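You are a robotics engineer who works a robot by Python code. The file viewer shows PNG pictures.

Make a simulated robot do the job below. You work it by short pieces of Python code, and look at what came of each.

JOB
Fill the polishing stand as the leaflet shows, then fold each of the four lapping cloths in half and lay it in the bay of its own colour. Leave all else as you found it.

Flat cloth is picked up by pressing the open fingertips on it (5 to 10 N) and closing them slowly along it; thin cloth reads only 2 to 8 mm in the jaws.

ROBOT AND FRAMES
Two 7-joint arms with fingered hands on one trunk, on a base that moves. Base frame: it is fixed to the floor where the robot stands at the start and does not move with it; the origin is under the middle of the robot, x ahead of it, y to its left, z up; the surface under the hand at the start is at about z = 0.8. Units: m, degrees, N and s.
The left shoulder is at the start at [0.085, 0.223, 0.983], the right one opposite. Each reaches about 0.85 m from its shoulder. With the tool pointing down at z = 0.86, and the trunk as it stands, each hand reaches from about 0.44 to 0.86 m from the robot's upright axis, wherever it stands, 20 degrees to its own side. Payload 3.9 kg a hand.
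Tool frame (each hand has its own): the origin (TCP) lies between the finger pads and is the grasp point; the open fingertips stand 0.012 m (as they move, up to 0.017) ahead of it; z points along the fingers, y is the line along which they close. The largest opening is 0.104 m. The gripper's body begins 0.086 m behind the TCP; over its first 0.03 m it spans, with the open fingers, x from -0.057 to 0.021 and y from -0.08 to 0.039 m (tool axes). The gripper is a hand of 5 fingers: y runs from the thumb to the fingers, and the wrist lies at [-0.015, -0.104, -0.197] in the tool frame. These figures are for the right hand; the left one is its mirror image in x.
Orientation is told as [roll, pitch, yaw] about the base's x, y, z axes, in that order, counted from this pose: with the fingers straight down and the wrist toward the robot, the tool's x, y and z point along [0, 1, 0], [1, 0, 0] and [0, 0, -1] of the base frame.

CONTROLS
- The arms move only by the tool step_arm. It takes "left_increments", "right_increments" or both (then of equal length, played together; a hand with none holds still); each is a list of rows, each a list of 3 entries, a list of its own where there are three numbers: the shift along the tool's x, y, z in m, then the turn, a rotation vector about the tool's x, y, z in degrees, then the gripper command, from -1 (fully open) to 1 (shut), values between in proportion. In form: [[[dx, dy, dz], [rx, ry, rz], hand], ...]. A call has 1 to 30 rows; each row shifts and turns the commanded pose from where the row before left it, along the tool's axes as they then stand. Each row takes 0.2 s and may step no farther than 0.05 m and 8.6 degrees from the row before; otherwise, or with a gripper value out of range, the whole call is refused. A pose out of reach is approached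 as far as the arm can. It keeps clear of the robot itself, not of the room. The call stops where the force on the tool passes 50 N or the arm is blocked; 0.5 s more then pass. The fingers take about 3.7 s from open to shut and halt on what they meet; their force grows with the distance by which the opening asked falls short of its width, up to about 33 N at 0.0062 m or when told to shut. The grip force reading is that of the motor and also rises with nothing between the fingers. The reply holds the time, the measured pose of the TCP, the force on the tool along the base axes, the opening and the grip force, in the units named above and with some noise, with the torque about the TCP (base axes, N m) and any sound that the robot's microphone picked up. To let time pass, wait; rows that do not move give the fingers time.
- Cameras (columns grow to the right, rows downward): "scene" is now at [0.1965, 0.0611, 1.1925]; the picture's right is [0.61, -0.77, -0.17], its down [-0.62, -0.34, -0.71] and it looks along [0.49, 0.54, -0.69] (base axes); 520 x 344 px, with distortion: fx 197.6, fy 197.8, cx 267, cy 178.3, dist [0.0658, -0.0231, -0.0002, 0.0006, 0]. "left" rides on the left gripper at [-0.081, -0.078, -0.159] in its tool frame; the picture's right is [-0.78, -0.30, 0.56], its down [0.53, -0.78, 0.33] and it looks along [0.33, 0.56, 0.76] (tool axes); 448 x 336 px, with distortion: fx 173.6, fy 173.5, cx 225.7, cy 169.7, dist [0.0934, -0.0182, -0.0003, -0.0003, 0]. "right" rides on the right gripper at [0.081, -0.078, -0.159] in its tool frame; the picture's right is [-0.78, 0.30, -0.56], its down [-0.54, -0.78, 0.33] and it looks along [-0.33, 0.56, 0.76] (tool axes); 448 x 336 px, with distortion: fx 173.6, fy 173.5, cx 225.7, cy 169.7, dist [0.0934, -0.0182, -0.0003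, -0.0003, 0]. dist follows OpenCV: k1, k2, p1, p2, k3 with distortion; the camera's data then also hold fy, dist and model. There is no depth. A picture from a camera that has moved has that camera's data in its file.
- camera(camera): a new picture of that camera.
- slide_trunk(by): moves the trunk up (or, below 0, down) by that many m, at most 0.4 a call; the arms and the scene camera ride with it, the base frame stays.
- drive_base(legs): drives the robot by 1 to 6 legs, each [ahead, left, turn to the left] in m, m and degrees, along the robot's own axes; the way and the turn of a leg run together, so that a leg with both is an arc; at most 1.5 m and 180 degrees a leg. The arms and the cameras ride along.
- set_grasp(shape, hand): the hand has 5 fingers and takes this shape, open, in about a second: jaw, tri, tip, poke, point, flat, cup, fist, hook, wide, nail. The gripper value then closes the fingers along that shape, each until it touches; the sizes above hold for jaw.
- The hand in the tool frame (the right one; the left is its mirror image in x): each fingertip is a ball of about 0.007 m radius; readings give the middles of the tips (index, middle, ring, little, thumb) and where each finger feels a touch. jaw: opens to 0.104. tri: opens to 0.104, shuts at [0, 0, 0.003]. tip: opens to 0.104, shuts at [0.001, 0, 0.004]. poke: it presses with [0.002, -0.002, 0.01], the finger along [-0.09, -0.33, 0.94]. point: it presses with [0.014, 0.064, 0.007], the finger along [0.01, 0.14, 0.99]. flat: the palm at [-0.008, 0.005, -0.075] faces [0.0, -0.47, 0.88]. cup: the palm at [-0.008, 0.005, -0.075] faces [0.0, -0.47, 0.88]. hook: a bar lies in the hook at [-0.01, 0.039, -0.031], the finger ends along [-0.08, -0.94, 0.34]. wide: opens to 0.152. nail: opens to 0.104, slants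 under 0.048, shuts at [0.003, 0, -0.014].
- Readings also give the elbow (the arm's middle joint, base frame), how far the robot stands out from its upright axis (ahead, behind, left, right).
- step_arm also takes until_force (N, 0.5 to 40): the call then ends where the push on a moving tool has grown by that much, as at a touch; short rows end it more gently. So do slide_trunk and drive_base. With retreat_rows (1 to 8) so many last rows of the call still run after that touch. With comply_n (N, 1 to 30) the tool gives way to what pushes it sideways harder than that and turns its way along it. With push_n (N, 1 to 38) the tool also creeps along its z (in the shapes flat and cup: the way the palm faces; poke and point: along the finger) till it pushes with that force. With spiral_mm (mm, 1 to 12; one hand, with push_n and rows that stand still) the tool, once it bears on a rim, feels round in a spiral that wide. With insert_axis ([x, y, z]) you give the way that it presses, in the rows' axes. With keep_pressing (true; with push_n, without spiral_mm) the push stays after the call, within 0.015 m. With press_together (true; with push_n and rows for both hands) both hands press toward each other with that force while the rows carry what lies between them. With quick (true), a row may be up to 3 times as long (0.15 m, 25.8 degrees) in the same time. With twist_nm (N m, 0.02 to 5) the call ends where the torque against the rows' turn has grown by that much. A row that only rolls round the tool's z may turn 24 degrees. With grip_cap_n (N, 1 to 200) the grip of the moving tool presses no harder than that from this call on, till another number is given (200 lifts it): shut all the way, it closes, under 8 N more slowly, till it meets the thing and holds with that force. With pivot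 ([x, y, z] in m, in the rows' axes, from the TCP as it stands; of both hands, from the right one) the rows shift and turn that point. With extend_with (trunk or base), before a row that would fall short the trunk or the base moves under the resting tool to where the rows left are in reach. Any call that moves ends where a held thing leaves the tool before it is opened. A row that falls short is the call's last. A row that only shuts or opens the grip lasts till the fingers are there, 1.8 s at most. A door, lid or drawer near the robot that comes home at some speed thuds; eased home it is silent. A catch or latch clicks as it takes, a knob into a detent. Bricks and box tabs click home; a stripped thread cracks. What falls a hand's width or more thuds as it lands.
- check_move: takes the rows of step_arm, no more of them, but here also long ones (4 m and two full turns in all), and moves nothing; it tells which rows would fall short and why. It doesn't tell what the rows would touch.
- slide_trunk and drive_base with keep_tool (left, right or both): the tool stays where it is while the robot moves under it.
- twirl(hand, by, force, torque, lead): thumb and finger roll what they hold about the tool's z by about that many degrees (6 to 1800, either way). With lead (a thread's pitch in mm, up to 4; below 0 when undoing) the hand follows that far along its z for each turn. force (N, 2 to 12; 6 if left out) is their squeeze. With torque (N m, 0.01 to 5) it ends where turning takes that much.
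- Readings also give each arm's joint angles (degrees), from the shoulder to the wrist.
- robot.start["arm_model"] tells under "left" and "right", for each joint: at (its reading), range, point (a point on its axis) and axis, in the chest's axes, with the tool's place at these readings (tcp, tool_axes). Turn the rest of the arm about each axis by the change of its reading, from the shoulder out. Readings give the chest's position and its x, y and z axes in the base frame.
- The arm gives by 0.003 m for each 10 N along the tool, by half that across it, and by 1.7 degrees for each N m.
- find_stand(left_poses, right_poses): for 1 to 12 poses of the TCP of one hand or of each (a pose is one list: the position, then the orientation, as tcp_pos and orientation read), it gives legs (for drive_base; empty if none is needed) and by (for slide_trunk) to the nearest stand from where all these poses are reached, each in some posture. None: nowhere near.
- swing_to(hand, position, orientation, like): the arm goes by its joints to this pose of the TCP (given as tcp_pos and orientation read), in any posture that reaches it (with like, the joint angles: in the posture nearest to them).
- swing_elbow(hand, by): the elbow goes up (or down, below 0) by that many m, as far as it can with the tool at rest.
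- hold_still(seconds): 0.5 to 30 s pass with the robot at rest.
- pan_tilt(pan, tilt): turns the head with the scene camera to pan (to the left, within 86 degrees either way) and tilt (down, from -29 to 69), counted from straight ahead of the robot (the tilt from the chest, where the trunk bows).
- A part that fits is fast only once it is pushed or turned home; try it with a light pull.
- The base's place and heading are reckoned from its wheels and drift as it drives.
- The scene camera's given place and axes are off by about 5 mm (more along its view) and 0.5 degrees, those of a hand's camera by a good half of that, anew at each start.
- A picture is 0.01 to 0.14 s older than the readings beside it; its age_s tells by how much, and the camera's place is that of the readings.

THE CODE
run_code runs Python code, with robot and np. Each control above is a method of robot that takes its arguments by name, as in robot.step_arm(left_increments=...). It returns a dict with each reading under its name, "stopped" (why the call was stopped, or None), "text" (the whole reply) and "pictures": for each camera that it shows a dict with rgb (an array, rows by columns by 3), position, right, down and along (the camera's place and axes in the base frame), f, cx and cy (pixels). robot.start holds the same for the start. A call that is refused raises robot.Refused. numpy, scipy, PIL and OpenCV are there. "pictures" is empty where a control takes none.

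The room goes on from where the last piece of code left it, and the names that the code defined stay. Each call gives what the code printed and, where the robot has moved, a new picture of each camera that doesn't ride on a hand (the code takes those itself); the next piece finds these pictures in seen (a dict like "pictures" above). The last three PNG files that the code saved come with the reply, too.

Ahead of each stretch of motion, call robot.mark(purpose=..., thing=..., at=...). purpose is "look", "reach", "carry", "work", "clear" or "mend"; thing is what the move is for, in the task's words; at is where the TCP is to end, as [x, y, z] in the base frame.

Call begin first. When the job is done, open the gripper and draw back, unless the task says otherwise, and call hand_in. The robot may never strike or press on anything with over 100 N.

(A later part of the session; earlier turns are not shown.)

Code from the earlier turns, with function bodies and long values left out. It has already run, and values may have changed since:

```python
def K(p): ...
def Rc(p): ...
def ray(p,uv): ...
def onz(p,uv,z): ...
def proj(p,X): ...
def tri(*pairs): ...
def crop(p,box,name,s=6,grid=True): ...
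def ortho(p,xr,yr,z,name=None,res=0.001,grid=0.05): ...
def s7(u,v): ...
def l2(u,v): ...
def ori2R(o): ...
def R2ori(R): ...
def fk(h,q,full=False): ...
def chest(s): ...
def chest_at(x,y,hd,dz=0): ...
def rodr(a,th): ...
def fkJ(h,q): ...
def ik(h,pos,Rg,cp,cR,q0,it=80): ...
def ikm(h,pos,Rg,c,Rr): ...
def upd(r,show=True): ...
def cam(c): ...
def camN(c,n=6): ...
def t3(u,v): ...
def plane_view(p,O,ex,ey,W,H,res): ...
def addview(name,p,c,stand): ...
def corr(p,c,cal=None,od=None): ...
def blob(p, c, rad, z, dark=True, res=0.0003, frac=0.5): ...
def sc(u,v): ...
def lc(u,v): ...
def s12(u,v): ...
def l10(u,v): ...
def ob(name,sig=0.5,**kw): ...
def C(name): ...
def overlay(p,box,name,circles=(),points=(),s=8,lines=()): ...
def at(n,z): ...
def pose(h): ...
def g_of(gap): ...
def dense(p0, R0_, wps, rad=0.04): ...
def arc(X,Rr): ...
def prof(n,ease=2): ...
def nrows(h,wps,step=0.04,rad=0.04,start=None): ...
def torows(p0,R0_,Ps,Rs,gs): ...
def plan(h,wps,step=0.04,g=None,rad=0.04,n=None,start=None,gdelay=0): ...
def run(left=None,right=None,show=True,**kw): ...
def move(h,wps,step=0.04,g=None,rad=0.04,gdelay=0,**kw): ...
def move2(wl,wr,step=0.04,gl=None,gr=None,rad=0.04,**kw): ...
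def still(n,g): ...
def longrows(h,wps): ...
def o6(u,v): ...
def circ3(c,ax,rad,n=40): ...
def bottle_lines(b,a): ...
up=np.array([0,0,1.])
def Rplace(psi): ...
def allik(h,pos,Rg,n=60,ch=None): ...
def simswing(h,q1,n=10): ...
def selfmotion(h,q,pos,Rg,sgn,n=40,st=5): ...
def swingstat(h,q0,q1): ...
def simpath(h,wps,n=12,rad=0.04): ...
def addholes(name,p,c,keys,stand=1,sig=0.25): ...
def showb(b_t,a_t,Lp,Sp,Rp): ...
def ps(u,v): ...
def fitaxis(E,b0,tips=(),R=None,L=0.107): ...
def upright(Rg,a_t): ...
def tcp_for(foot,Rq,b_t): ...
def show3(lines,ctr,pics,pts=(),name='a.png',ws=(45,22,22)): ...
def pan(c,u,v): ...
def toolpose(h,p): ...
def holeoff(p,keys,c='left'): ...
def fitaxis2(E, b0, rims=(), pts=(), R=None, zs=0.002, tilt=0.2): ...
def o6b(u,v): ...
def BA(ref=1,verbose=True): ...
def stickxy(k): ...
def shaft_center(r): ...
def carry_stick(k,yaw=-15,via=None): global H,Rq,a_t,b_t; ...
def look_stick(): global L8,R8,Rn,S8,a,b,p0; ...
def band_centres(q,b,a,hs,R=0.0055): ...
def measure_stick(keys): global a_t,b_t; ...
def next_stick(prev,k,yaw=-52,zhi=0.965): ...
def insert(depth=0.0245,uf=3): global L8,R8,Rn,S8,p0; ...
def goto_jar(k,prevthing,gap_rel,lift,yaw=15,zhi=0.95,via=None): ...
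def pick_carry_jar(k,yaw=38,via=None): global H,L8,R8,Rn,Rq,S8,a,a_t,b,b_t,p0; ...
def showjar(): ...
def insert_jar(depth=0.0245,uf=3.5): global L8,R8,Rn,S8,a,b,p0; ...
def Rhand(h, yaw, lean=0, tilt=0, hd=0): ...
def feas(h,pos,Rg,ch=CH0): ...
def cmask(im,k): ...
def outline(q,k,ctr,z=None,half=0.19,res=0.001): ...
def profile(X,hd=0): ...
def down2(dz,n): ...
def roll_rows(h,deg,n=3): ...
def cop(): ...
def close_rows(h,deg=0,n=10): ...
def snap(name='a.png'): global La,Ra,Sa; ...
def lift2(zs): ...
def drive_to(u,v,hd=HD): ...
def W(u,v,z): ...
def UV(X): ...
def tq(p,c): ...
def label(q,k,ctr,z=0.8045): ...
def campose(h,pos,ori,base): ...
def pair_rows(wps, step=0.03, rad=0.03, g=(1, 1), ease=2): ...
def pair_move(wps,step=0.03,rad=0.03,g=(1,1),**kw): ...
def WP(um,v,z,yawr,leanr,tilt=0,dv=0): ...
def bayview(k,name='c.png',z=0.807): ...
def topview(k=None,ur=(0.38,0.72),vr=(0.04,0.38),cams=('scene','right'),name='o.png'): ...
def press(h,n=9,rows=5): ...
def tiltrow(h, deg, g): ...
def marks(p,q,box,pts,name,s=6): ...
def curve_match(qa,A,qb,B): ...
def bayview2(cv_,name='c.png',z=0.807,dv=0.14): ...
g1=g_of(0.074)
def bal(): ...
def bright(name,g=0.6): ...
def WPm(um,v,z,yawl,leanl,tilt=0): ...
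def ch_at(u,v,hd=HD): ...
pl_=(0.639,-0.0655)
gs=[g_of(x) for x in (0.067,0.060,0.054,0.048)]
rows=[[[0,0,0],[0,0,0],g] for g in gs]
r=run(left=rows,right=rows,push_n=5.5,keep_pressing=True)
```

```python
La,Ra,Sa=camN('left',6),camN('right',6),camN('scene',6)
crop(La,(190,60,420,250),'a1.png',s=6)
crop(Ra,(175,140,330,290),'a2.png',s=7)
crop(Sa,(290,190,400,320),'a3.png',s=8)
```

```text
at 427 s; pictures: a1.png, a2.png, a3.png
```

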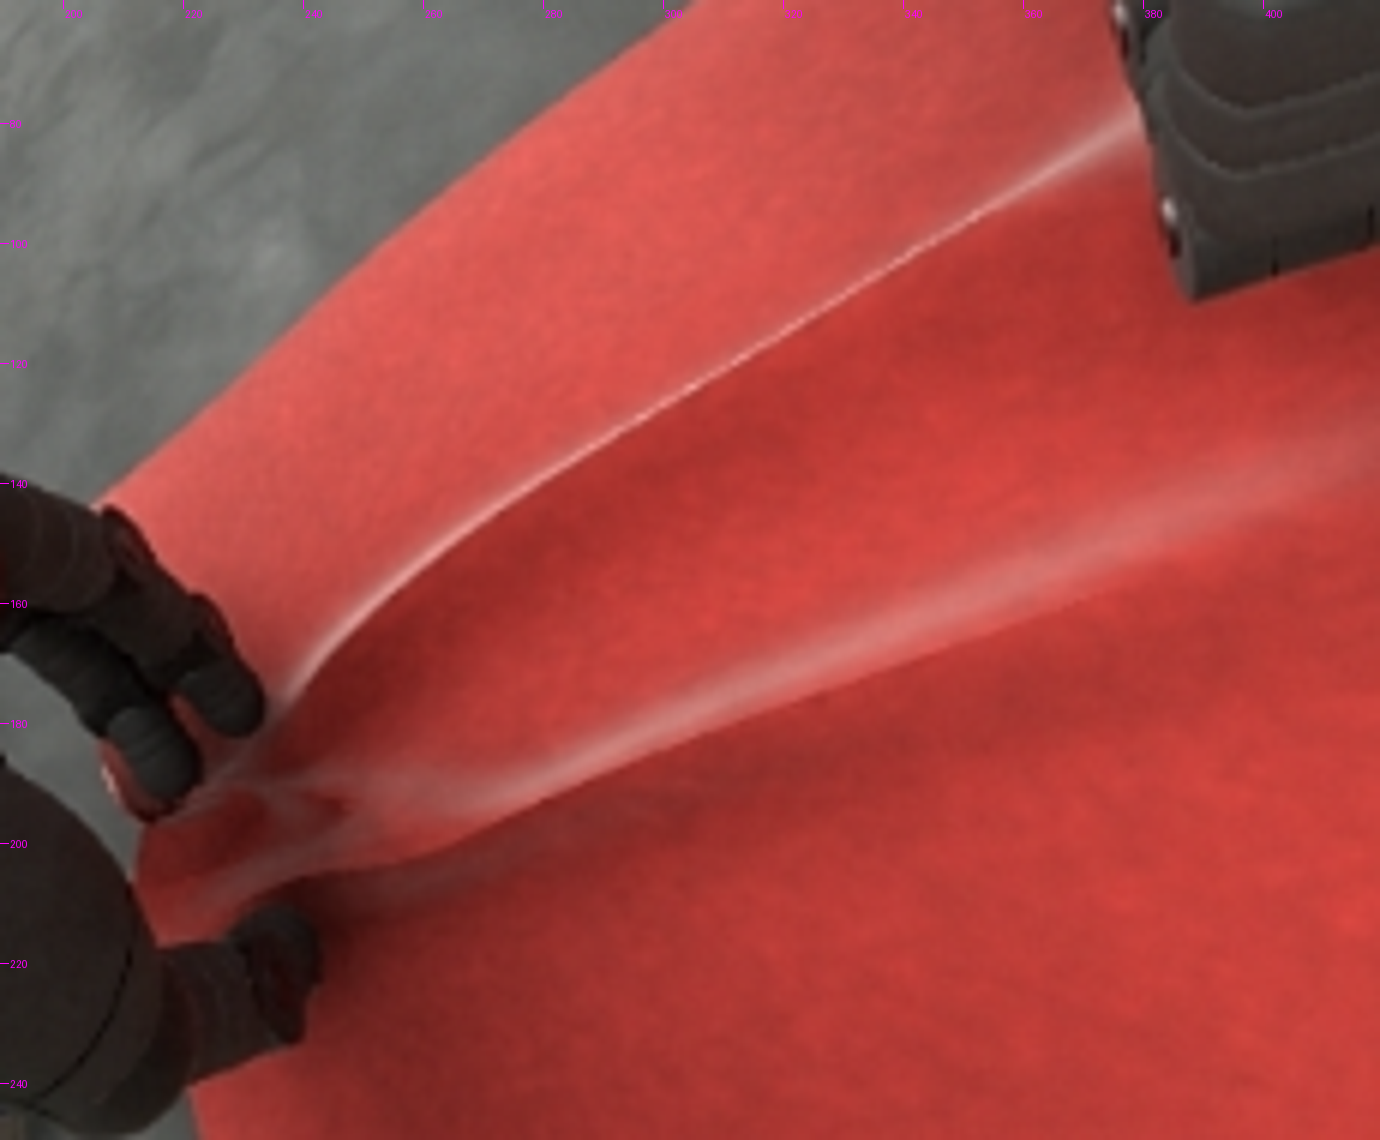

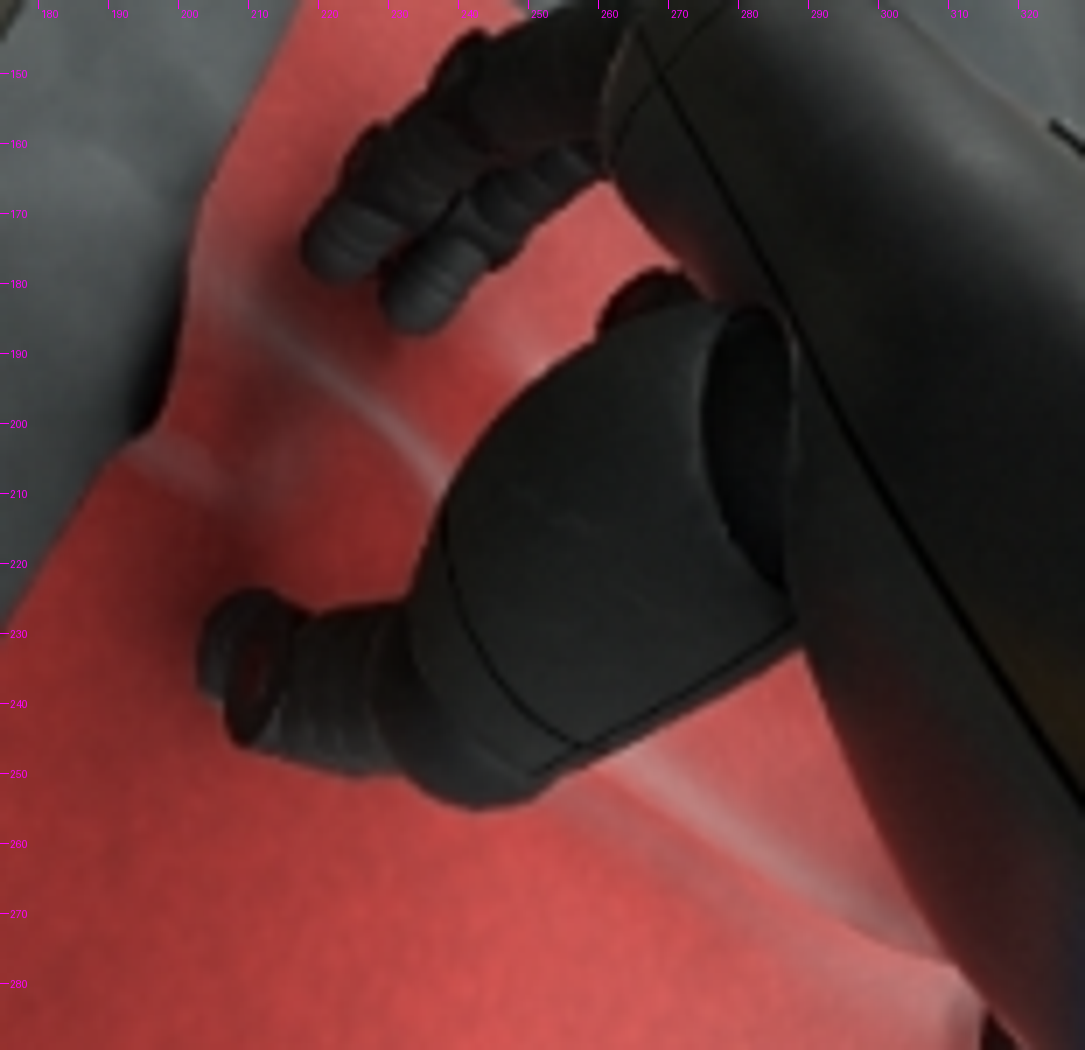

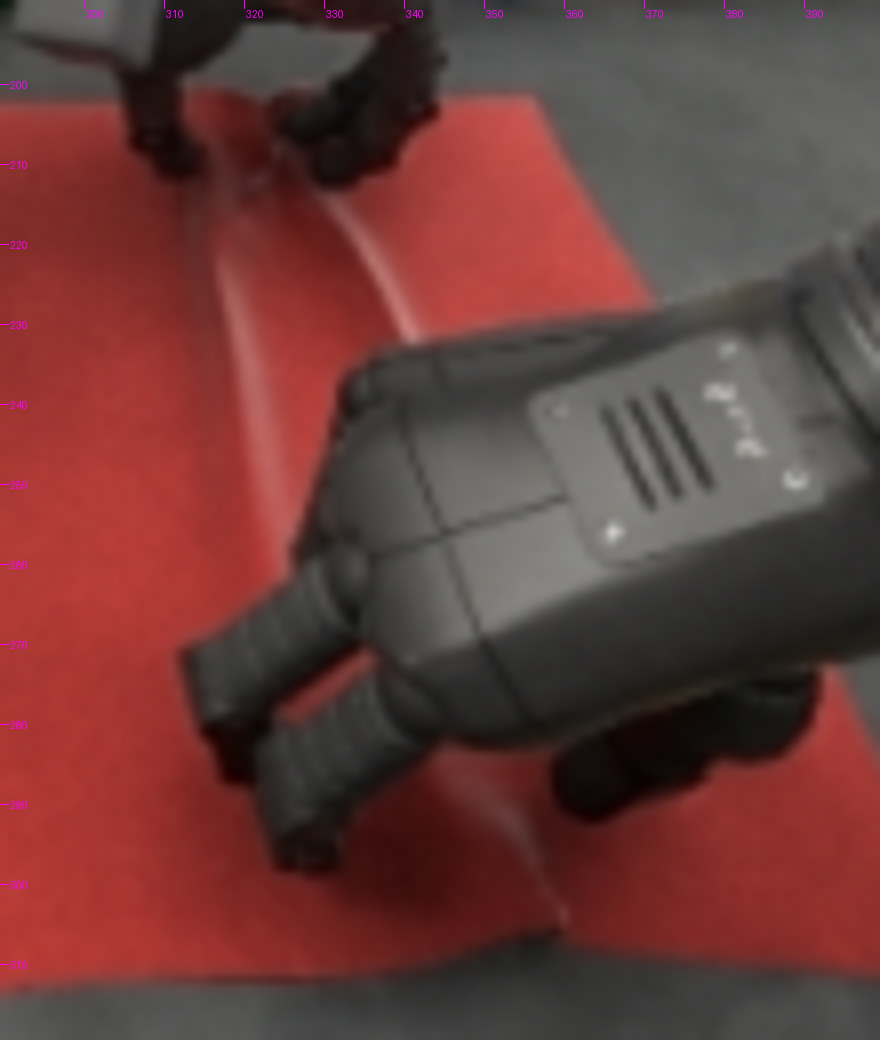

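```python
import linecache
ks=[k for k in linecache.cache if not k.endswith('.py')]
print(len(ks),ks[:5],ks[-3:])
print(pair_move.__code__.co_filename)
```

```text
186 ['code0', 'code1', 'code2', 'code3', 'code4'] ['code183', 'code184', 'code185']
code88
at 427 s; pictures: none, as the robot has not moved
```

```python
robot.mark(purpose='mend',thing='red lapping cloth',at=W(*pl_,0.812).tolist())
rowsL=[[[0,0,0],[0,0,0],g_of(x)] for x in (0.050,0.062,0.072,0.077)]
rowsR=[[[0,0,0],[0,0,0],g_of(x)] for x in (0.058,0.066,0.073,0.077)]
r=run(left=rowsL,right=rowsR,push_n=5,keep_pressing=True)
bal(); print(r['left_fingertips'],r['right_fingertips'])
snap(); topview(ur=(0.38,0.72),vr=(-0.24,0.10),cams=('left','right','scene'))
```

```text
stopped: None t 429.2
  left [ 0.6414 -0.0211  0.8119] [2.1, -0.8, -83.7] F [-0.4, 2.2, 7.3] gap 0.0794 gf 12.0 q [ 97.   3. -75.  74.  89. -65. -21.]
  right [ 0.459  -0.0353  0.812 ] [-0.3, -0.6, 94.5] F [0.4, -3.2, 6.1] gap 0.0812 gf 8.6 q [ 90.  70. -69. 134. 109. -65. -29.]
  | left joints allow a turn about the tool's z of: [50.0, -130.0]
  | right joints allow a turn about the tool's z of: [20.0, -180.0]
  left dF [-0.6  1.9  7.8] cop v 0.031
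  right dF [-0.1 -3.3  6. ] cop v -0.010
[[-0.0085, 0.0427, 0.0037], [0.0084, 0.0463, 0.0044], [0.0249, -0.0071, -0.057], [0.0354, -0.0077, -0.0628], [0.0003, -0.0492, 0.0027]] [[0.0088, 0.0456, 0.0038], [-0.009, 0.0467, 0.0035], [-0.0261, -0.007, -0.0565], [-0.0356, -0.008, -0.0617], [0.0004, -0.0486, 0.0036]]
at 430 s; pictures: scene, a.png, t.png, o.png
```

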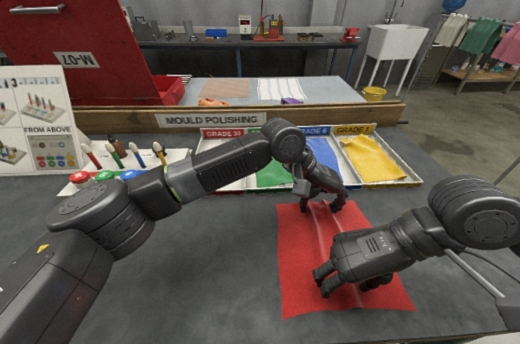

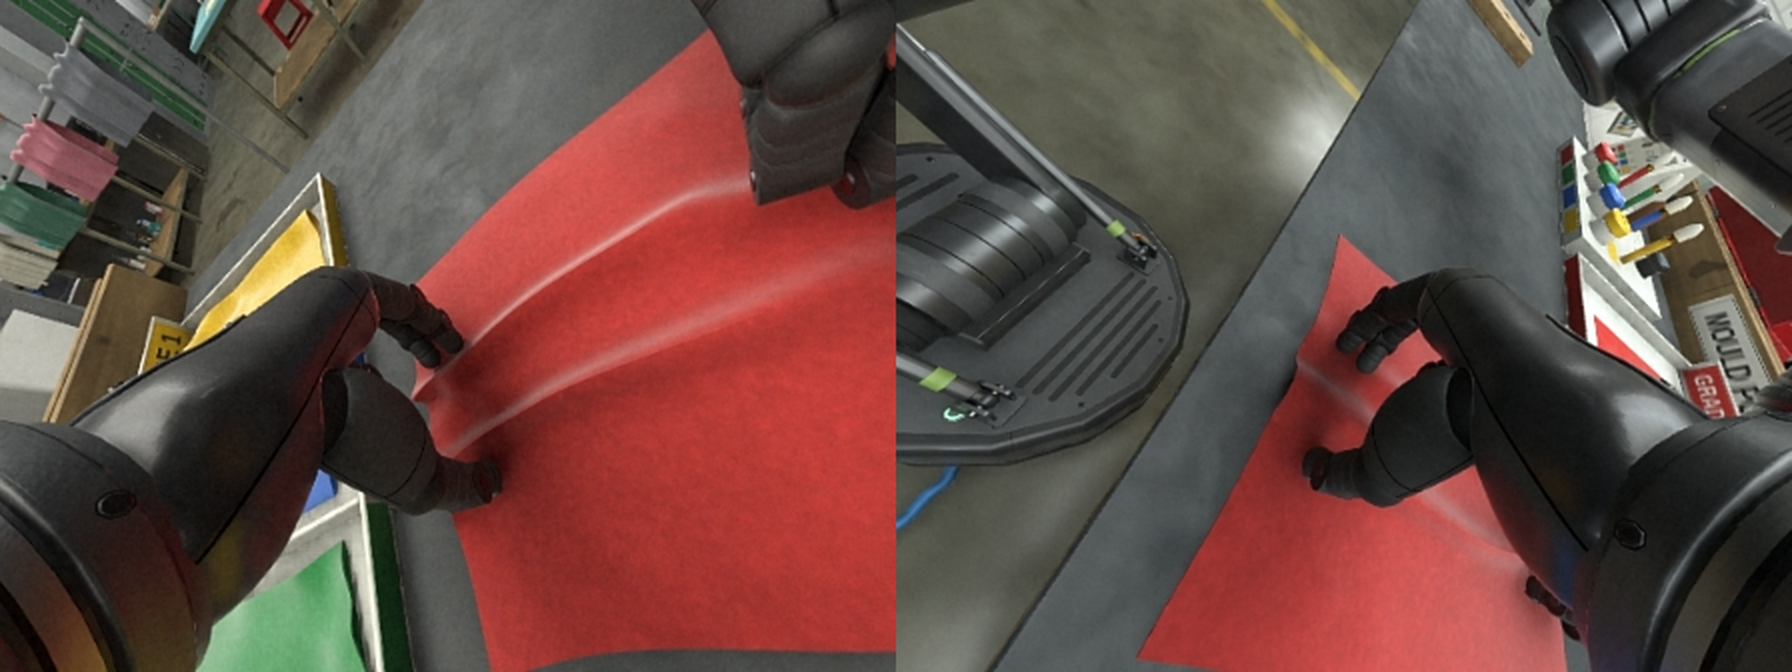

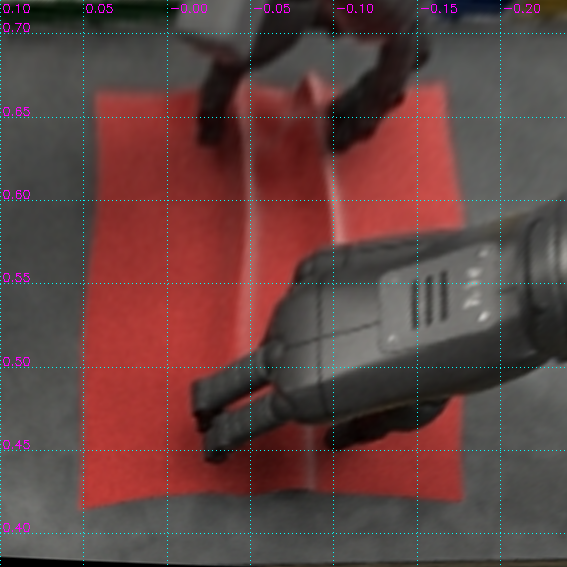

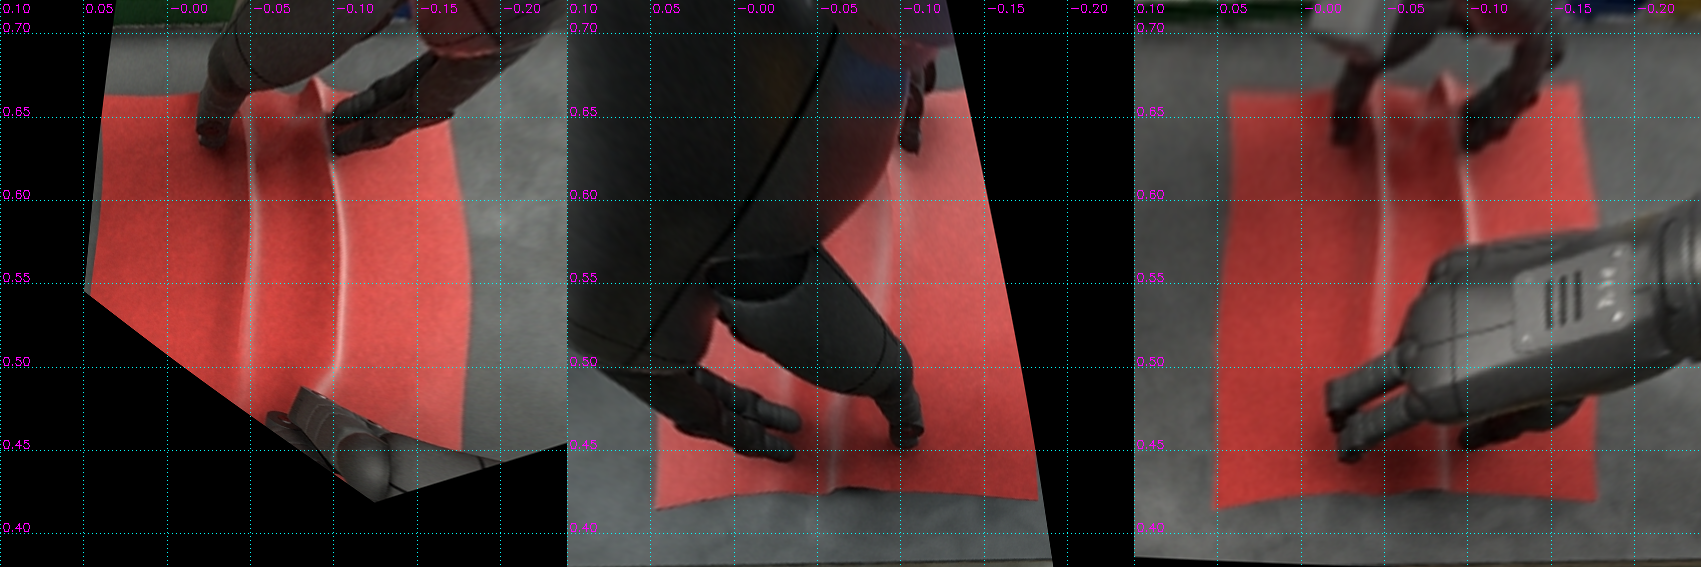

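```python
rowsL=[[[0,0,0],[0,0,0],g_of(x)] for x in (0.086,0.095,0.104,0.104)]
r=run(left=rowsL,push_n=4.5,keep_pressing=True)
bal(); print(r['left_fingertips'],r['right_fingertips'])
snap(); topview(ur=(0.38,0.72),vr=(-0.24,0.10),cams=('left','right','scene'))
```

```text
stopped: None t 432.4
  left [ 0.6415 -0.0217  0.8106] [2.2, -0.6, -83.7] F [0.7, -0.5, 3.6] gap 0.1001 gf 0.1 q [ 97.   3. -75.  74.  89. -65. -20.]
  | left joints allow a turn about the tool's z of: [50.0, -130.0]
  left dF [ 0.3 -0.8  4.1] cop v -0.034
  right dF [-0.  -0.7  5. ] cop v -0.034
[[-0.0085, 0.0573, 0.0035], [0.0091, 0.0627, 0.0024], [0.0251, -0.0071, -0.056], [0.0359, -0.008, -0.0621], [-0.0004, -0.0607, 0.0008]] [[0.0086, 0.0344, 0.0036], [-0.0091, 0.0286, 0.0033], [-0.0252, -0.0062, -0.0563], [-0.0366, -0.0083, -0.0627], [0.0003, -0.0338, 0.004]]
at 432 s; pictures: scene, a.png, t.png, o.png
```

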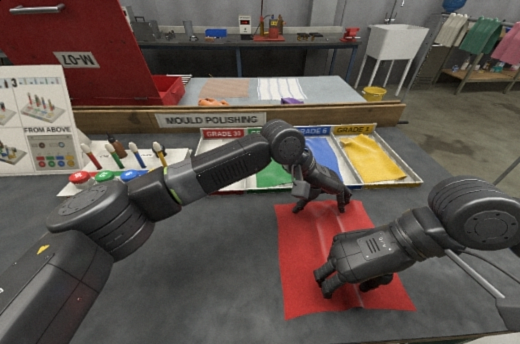

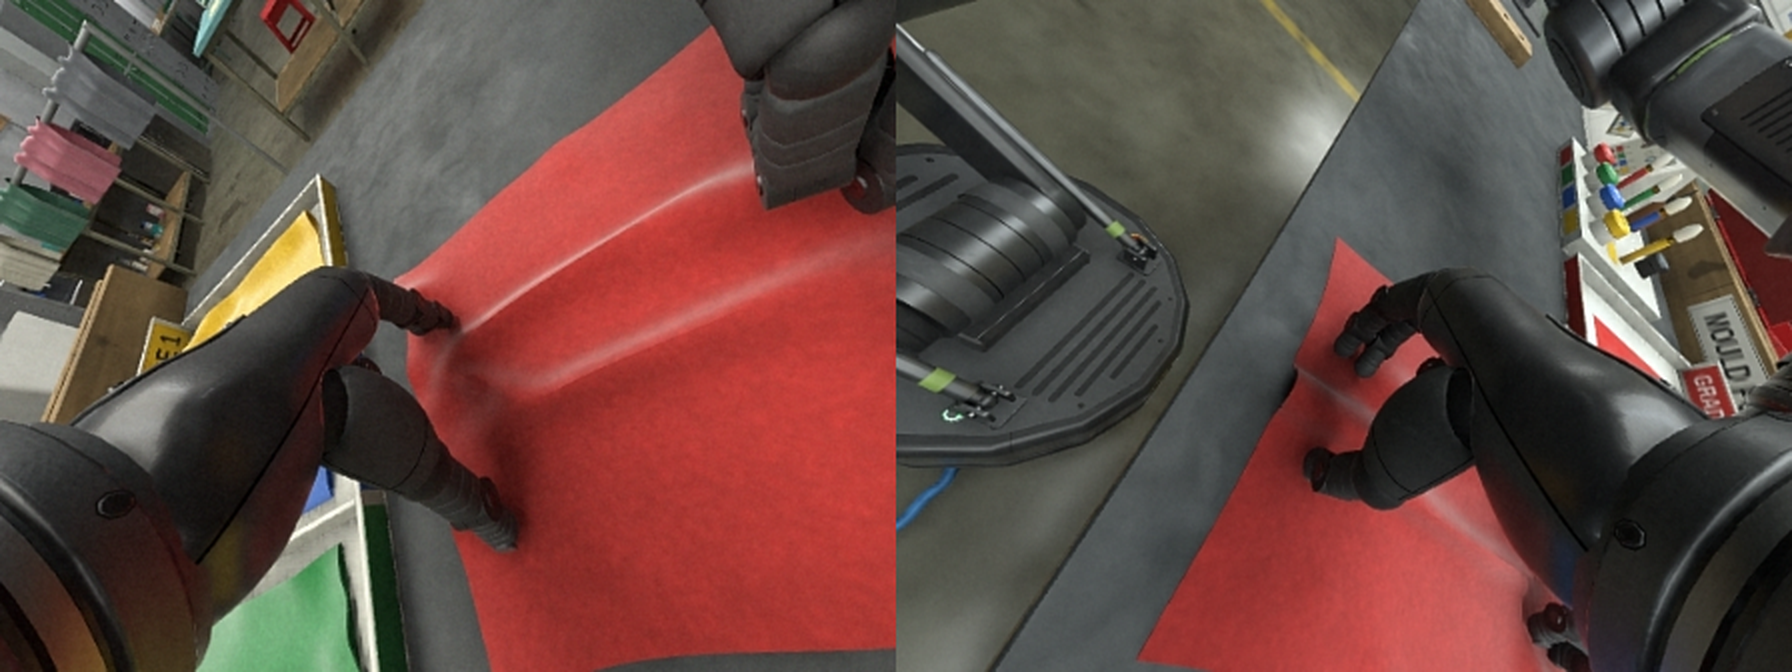

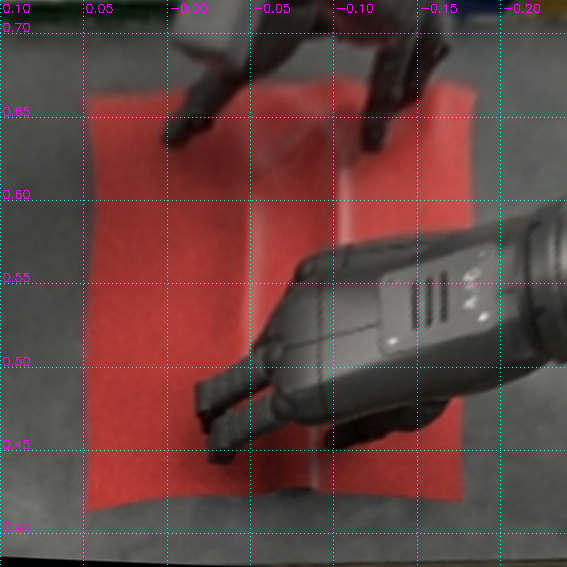

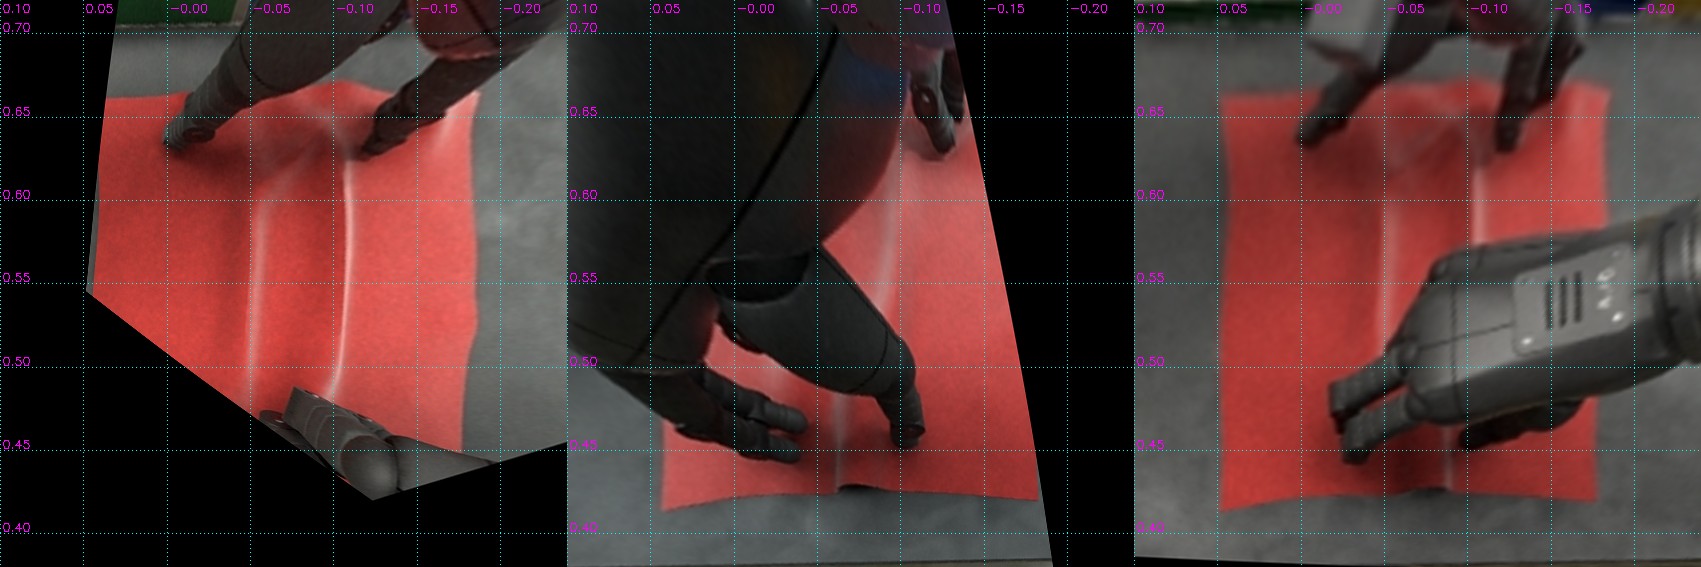

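```python
robot.mark(purpose='work',thing='red lapping cloth',at=W(0.455,-0.072,0.845).tolist())
p0,Rn=pose('right')
rr=torows(p0,Rn,[W(0.455,-0.068,0.8135),W(0.455,-0.0715,0.8148)],[Rn]*2,[g_of(0.040),g_of(0.020)])+still(3,1.0)
r=run(right=rr,grip_cap_n=15); print(r['right_fingertips'])
p0,Rn=pose('right')
if r['right_finger_gap']<0.01:
    r=run(right=torows(p0,Rn,[p0+up*z for z in (0.004,0.012,0.022,0.029,0.032)],[Rn]*5,[1.0]*5)); print(r['right_fingertips'])
snap(); topview(ur=(0.38,0.72),vr=(-0.24,0.10),cams=('left','right','scene'))
```

```text
stopped: None t 435.0
  right [ 0.4587 -0.039   0.8131] [-0.3, -0.5, 94.5] F [0.7, -0.4, 2.8] gap 0.0085 gf 15.3 q [ 90.  70. -69. 134. 109. -66. -30.]
  | right joints allow a turn about the tool's z of: [20.0, -180.0]
[[0.0078, 0.011, 0.003], [-0.0091, 0.0085, 0.0035], [-0.0263, -0.0052, -0.0652], [-0.037, -0.0057, -0.0701], [0.0007, -0.005, 0.0003]]
stopped: None t 437.0
  right [ 0.4589 -0.0393  0.8442] [-0.2, -0.5, 94.5] F [0.7, 0.1, -0.2] gap 0.0085 gf 15.1 q [ 94.  69. -65. 134. 114. -69. -27.]
  | right joints allow a turn about the tool's z of: [30.0, -180.0]
[[0.009, 0.0098, 0.0023], [-0.0091, 0.0085, 0.0035], [-0.0263, -0.0052, -0.0652], [-0.037, -0.0057, -0.0701], [0.0007, -0.005, 0.0003]]
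at 437 s; pictures: scene, a.png, t.png, o.png
```

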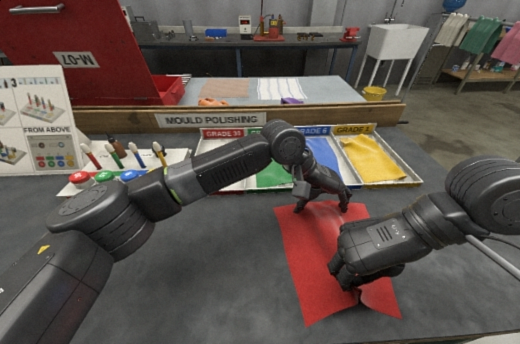

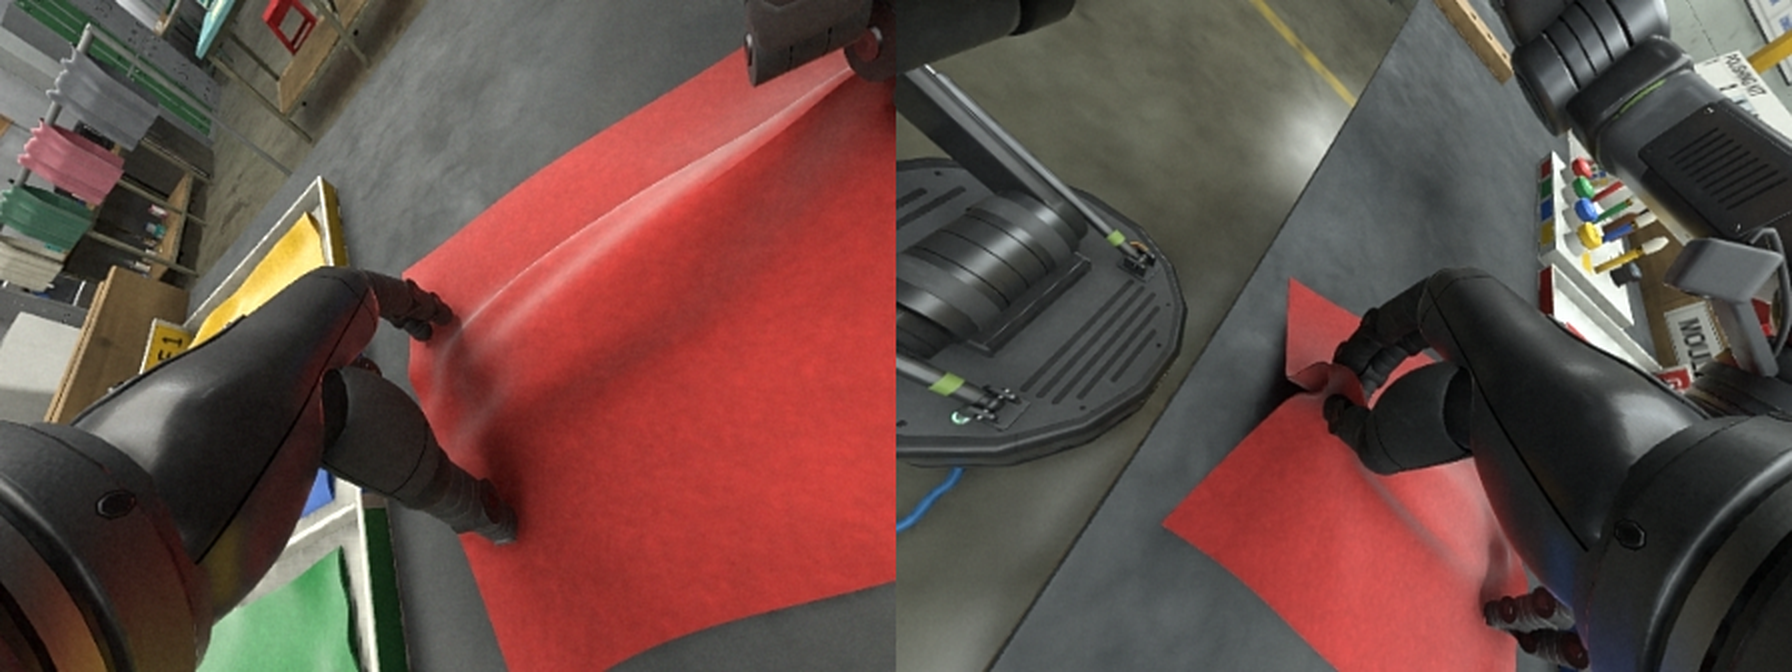

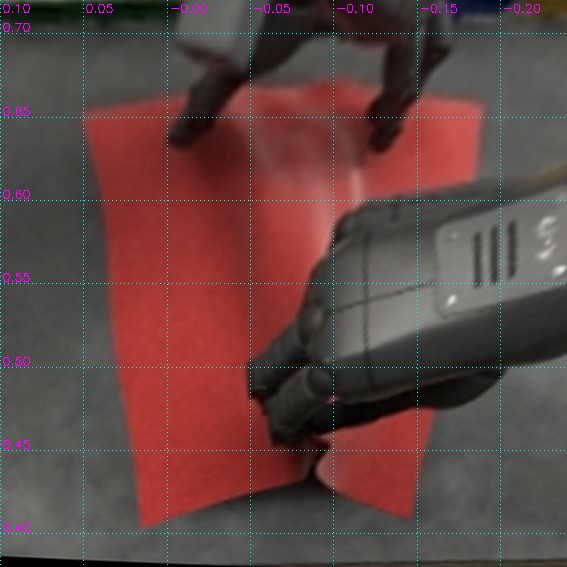

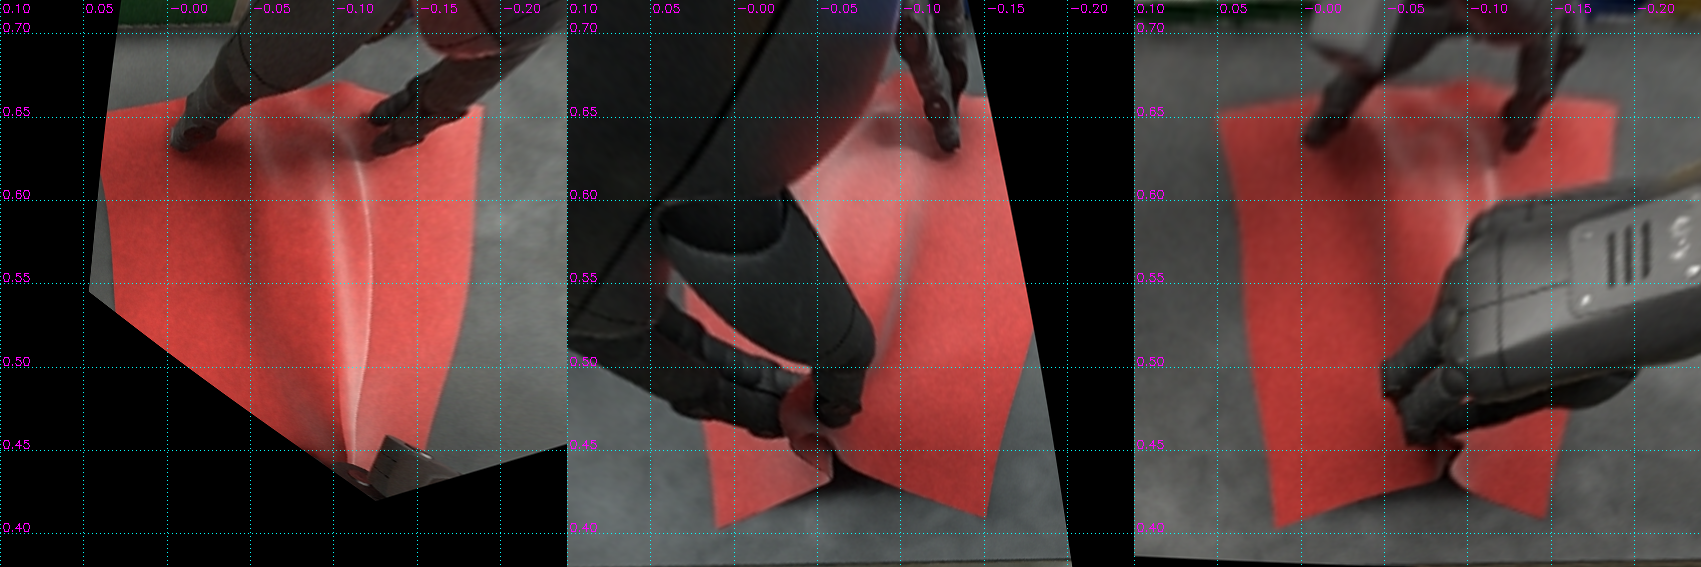

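```python
robot.mark(purpose='work',thing='red lapping cloth',at=W(*pl_,0.812).tolist())
rowsL=[[[0,0,0],[0,0,0],g_of(x)] for x in (0.096,0.089,0.082,0.075)]
r=run(left=rowsL,push_n=5,keep_pressing=True)
bal(); print(r['left_fingertips'],r['right_fingertips'])
snap(); topview(ur=(0.38,0.72),vr=(-0.24,0.10),cams=('left','right','scene'))
```

```text
stopped: None t 438.5
  left [ 0.6415 -0.0205  0.8131] [2.2, -0.1, -83.6] F [-0.1, 2.9, 7.1] gap 0.0803 gf 12.2 q [ 98.   3. -75.  74.  89. -66. -20.]
  | left joints allow a turn about the tool's z of: [50.0, -130.0]
  left dF [-0.2  2.6  7.6] cop v 0.024
  right dF [ 0.2 -0.3 -0.3] cop v 0.111
[[-0.0075, 0.0412, 0.0057], [0.0089, 0.0419, 0.0031], [0.0247, -0.0072, -0.0635], [0.0358, -0.0074, -0.0694], [0.0001, -0.0394, 0.0046]] [[0.009, 0.0098, 0.0023], [-0.0091, 0.0085, 0.0035], [-0.0263, -0.0052, -0.0652], [-0.037, -0.0057, -0.0701], [0.0007, -0.005, 0.0003]]
at 439 s; pictures: scene, a.png, t.png, o.png
```

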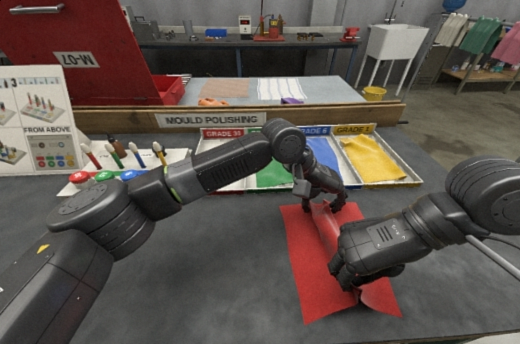

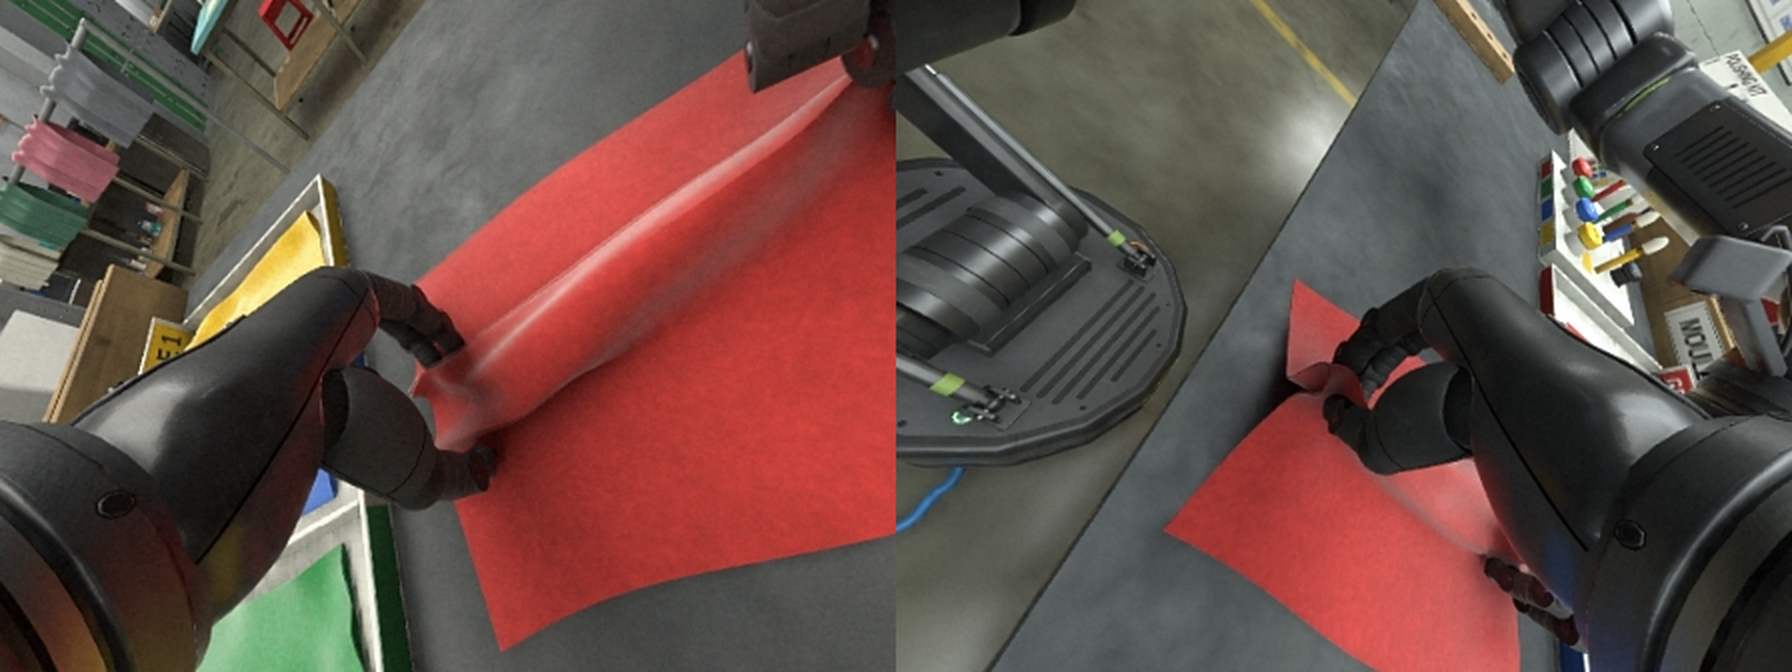

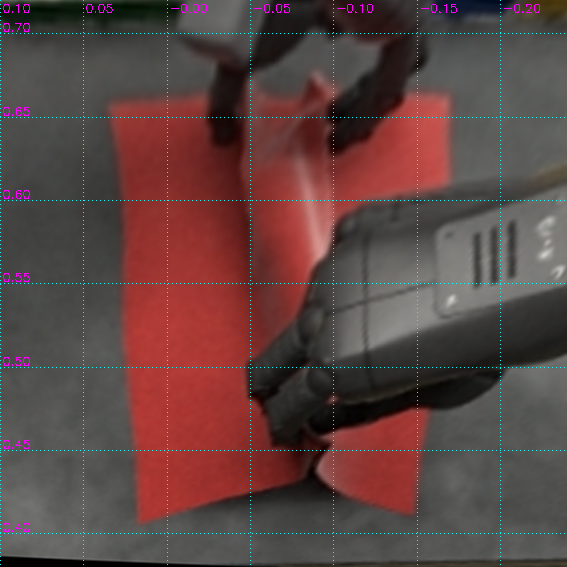

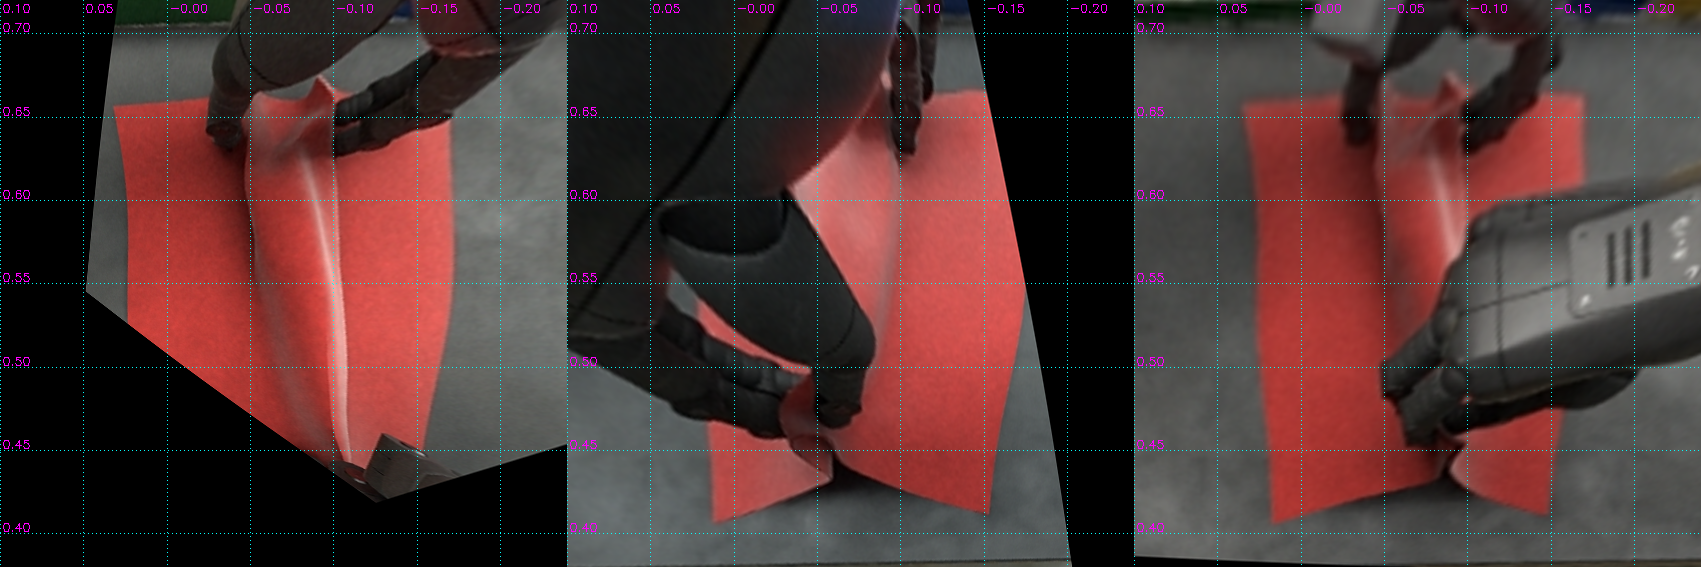

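```python
La,Ra,Sa=camN('left',6),camN('right',6),camN('scene',6); qL,qS,qR=tq(La,'left'),tq(Sa,'scene'),tq(Ra,'right')
pts=[('%.2f'%u,[u,-0.07,0.803+0.025]) for u in (0.56,0.58,0.60,0.62,0.64,0.66)]
marks(La,qL,(195,120,325,250),pts,'a1.png',9)
marks(Sa,qS,(295,188,350,245),pts,'a2.png',16)
marks(Ra,qR,(230,215,345,320),pts,'a3.png',9)
```

```text
at 439 s; pictures: a1.png, a2.png, a3.png
```

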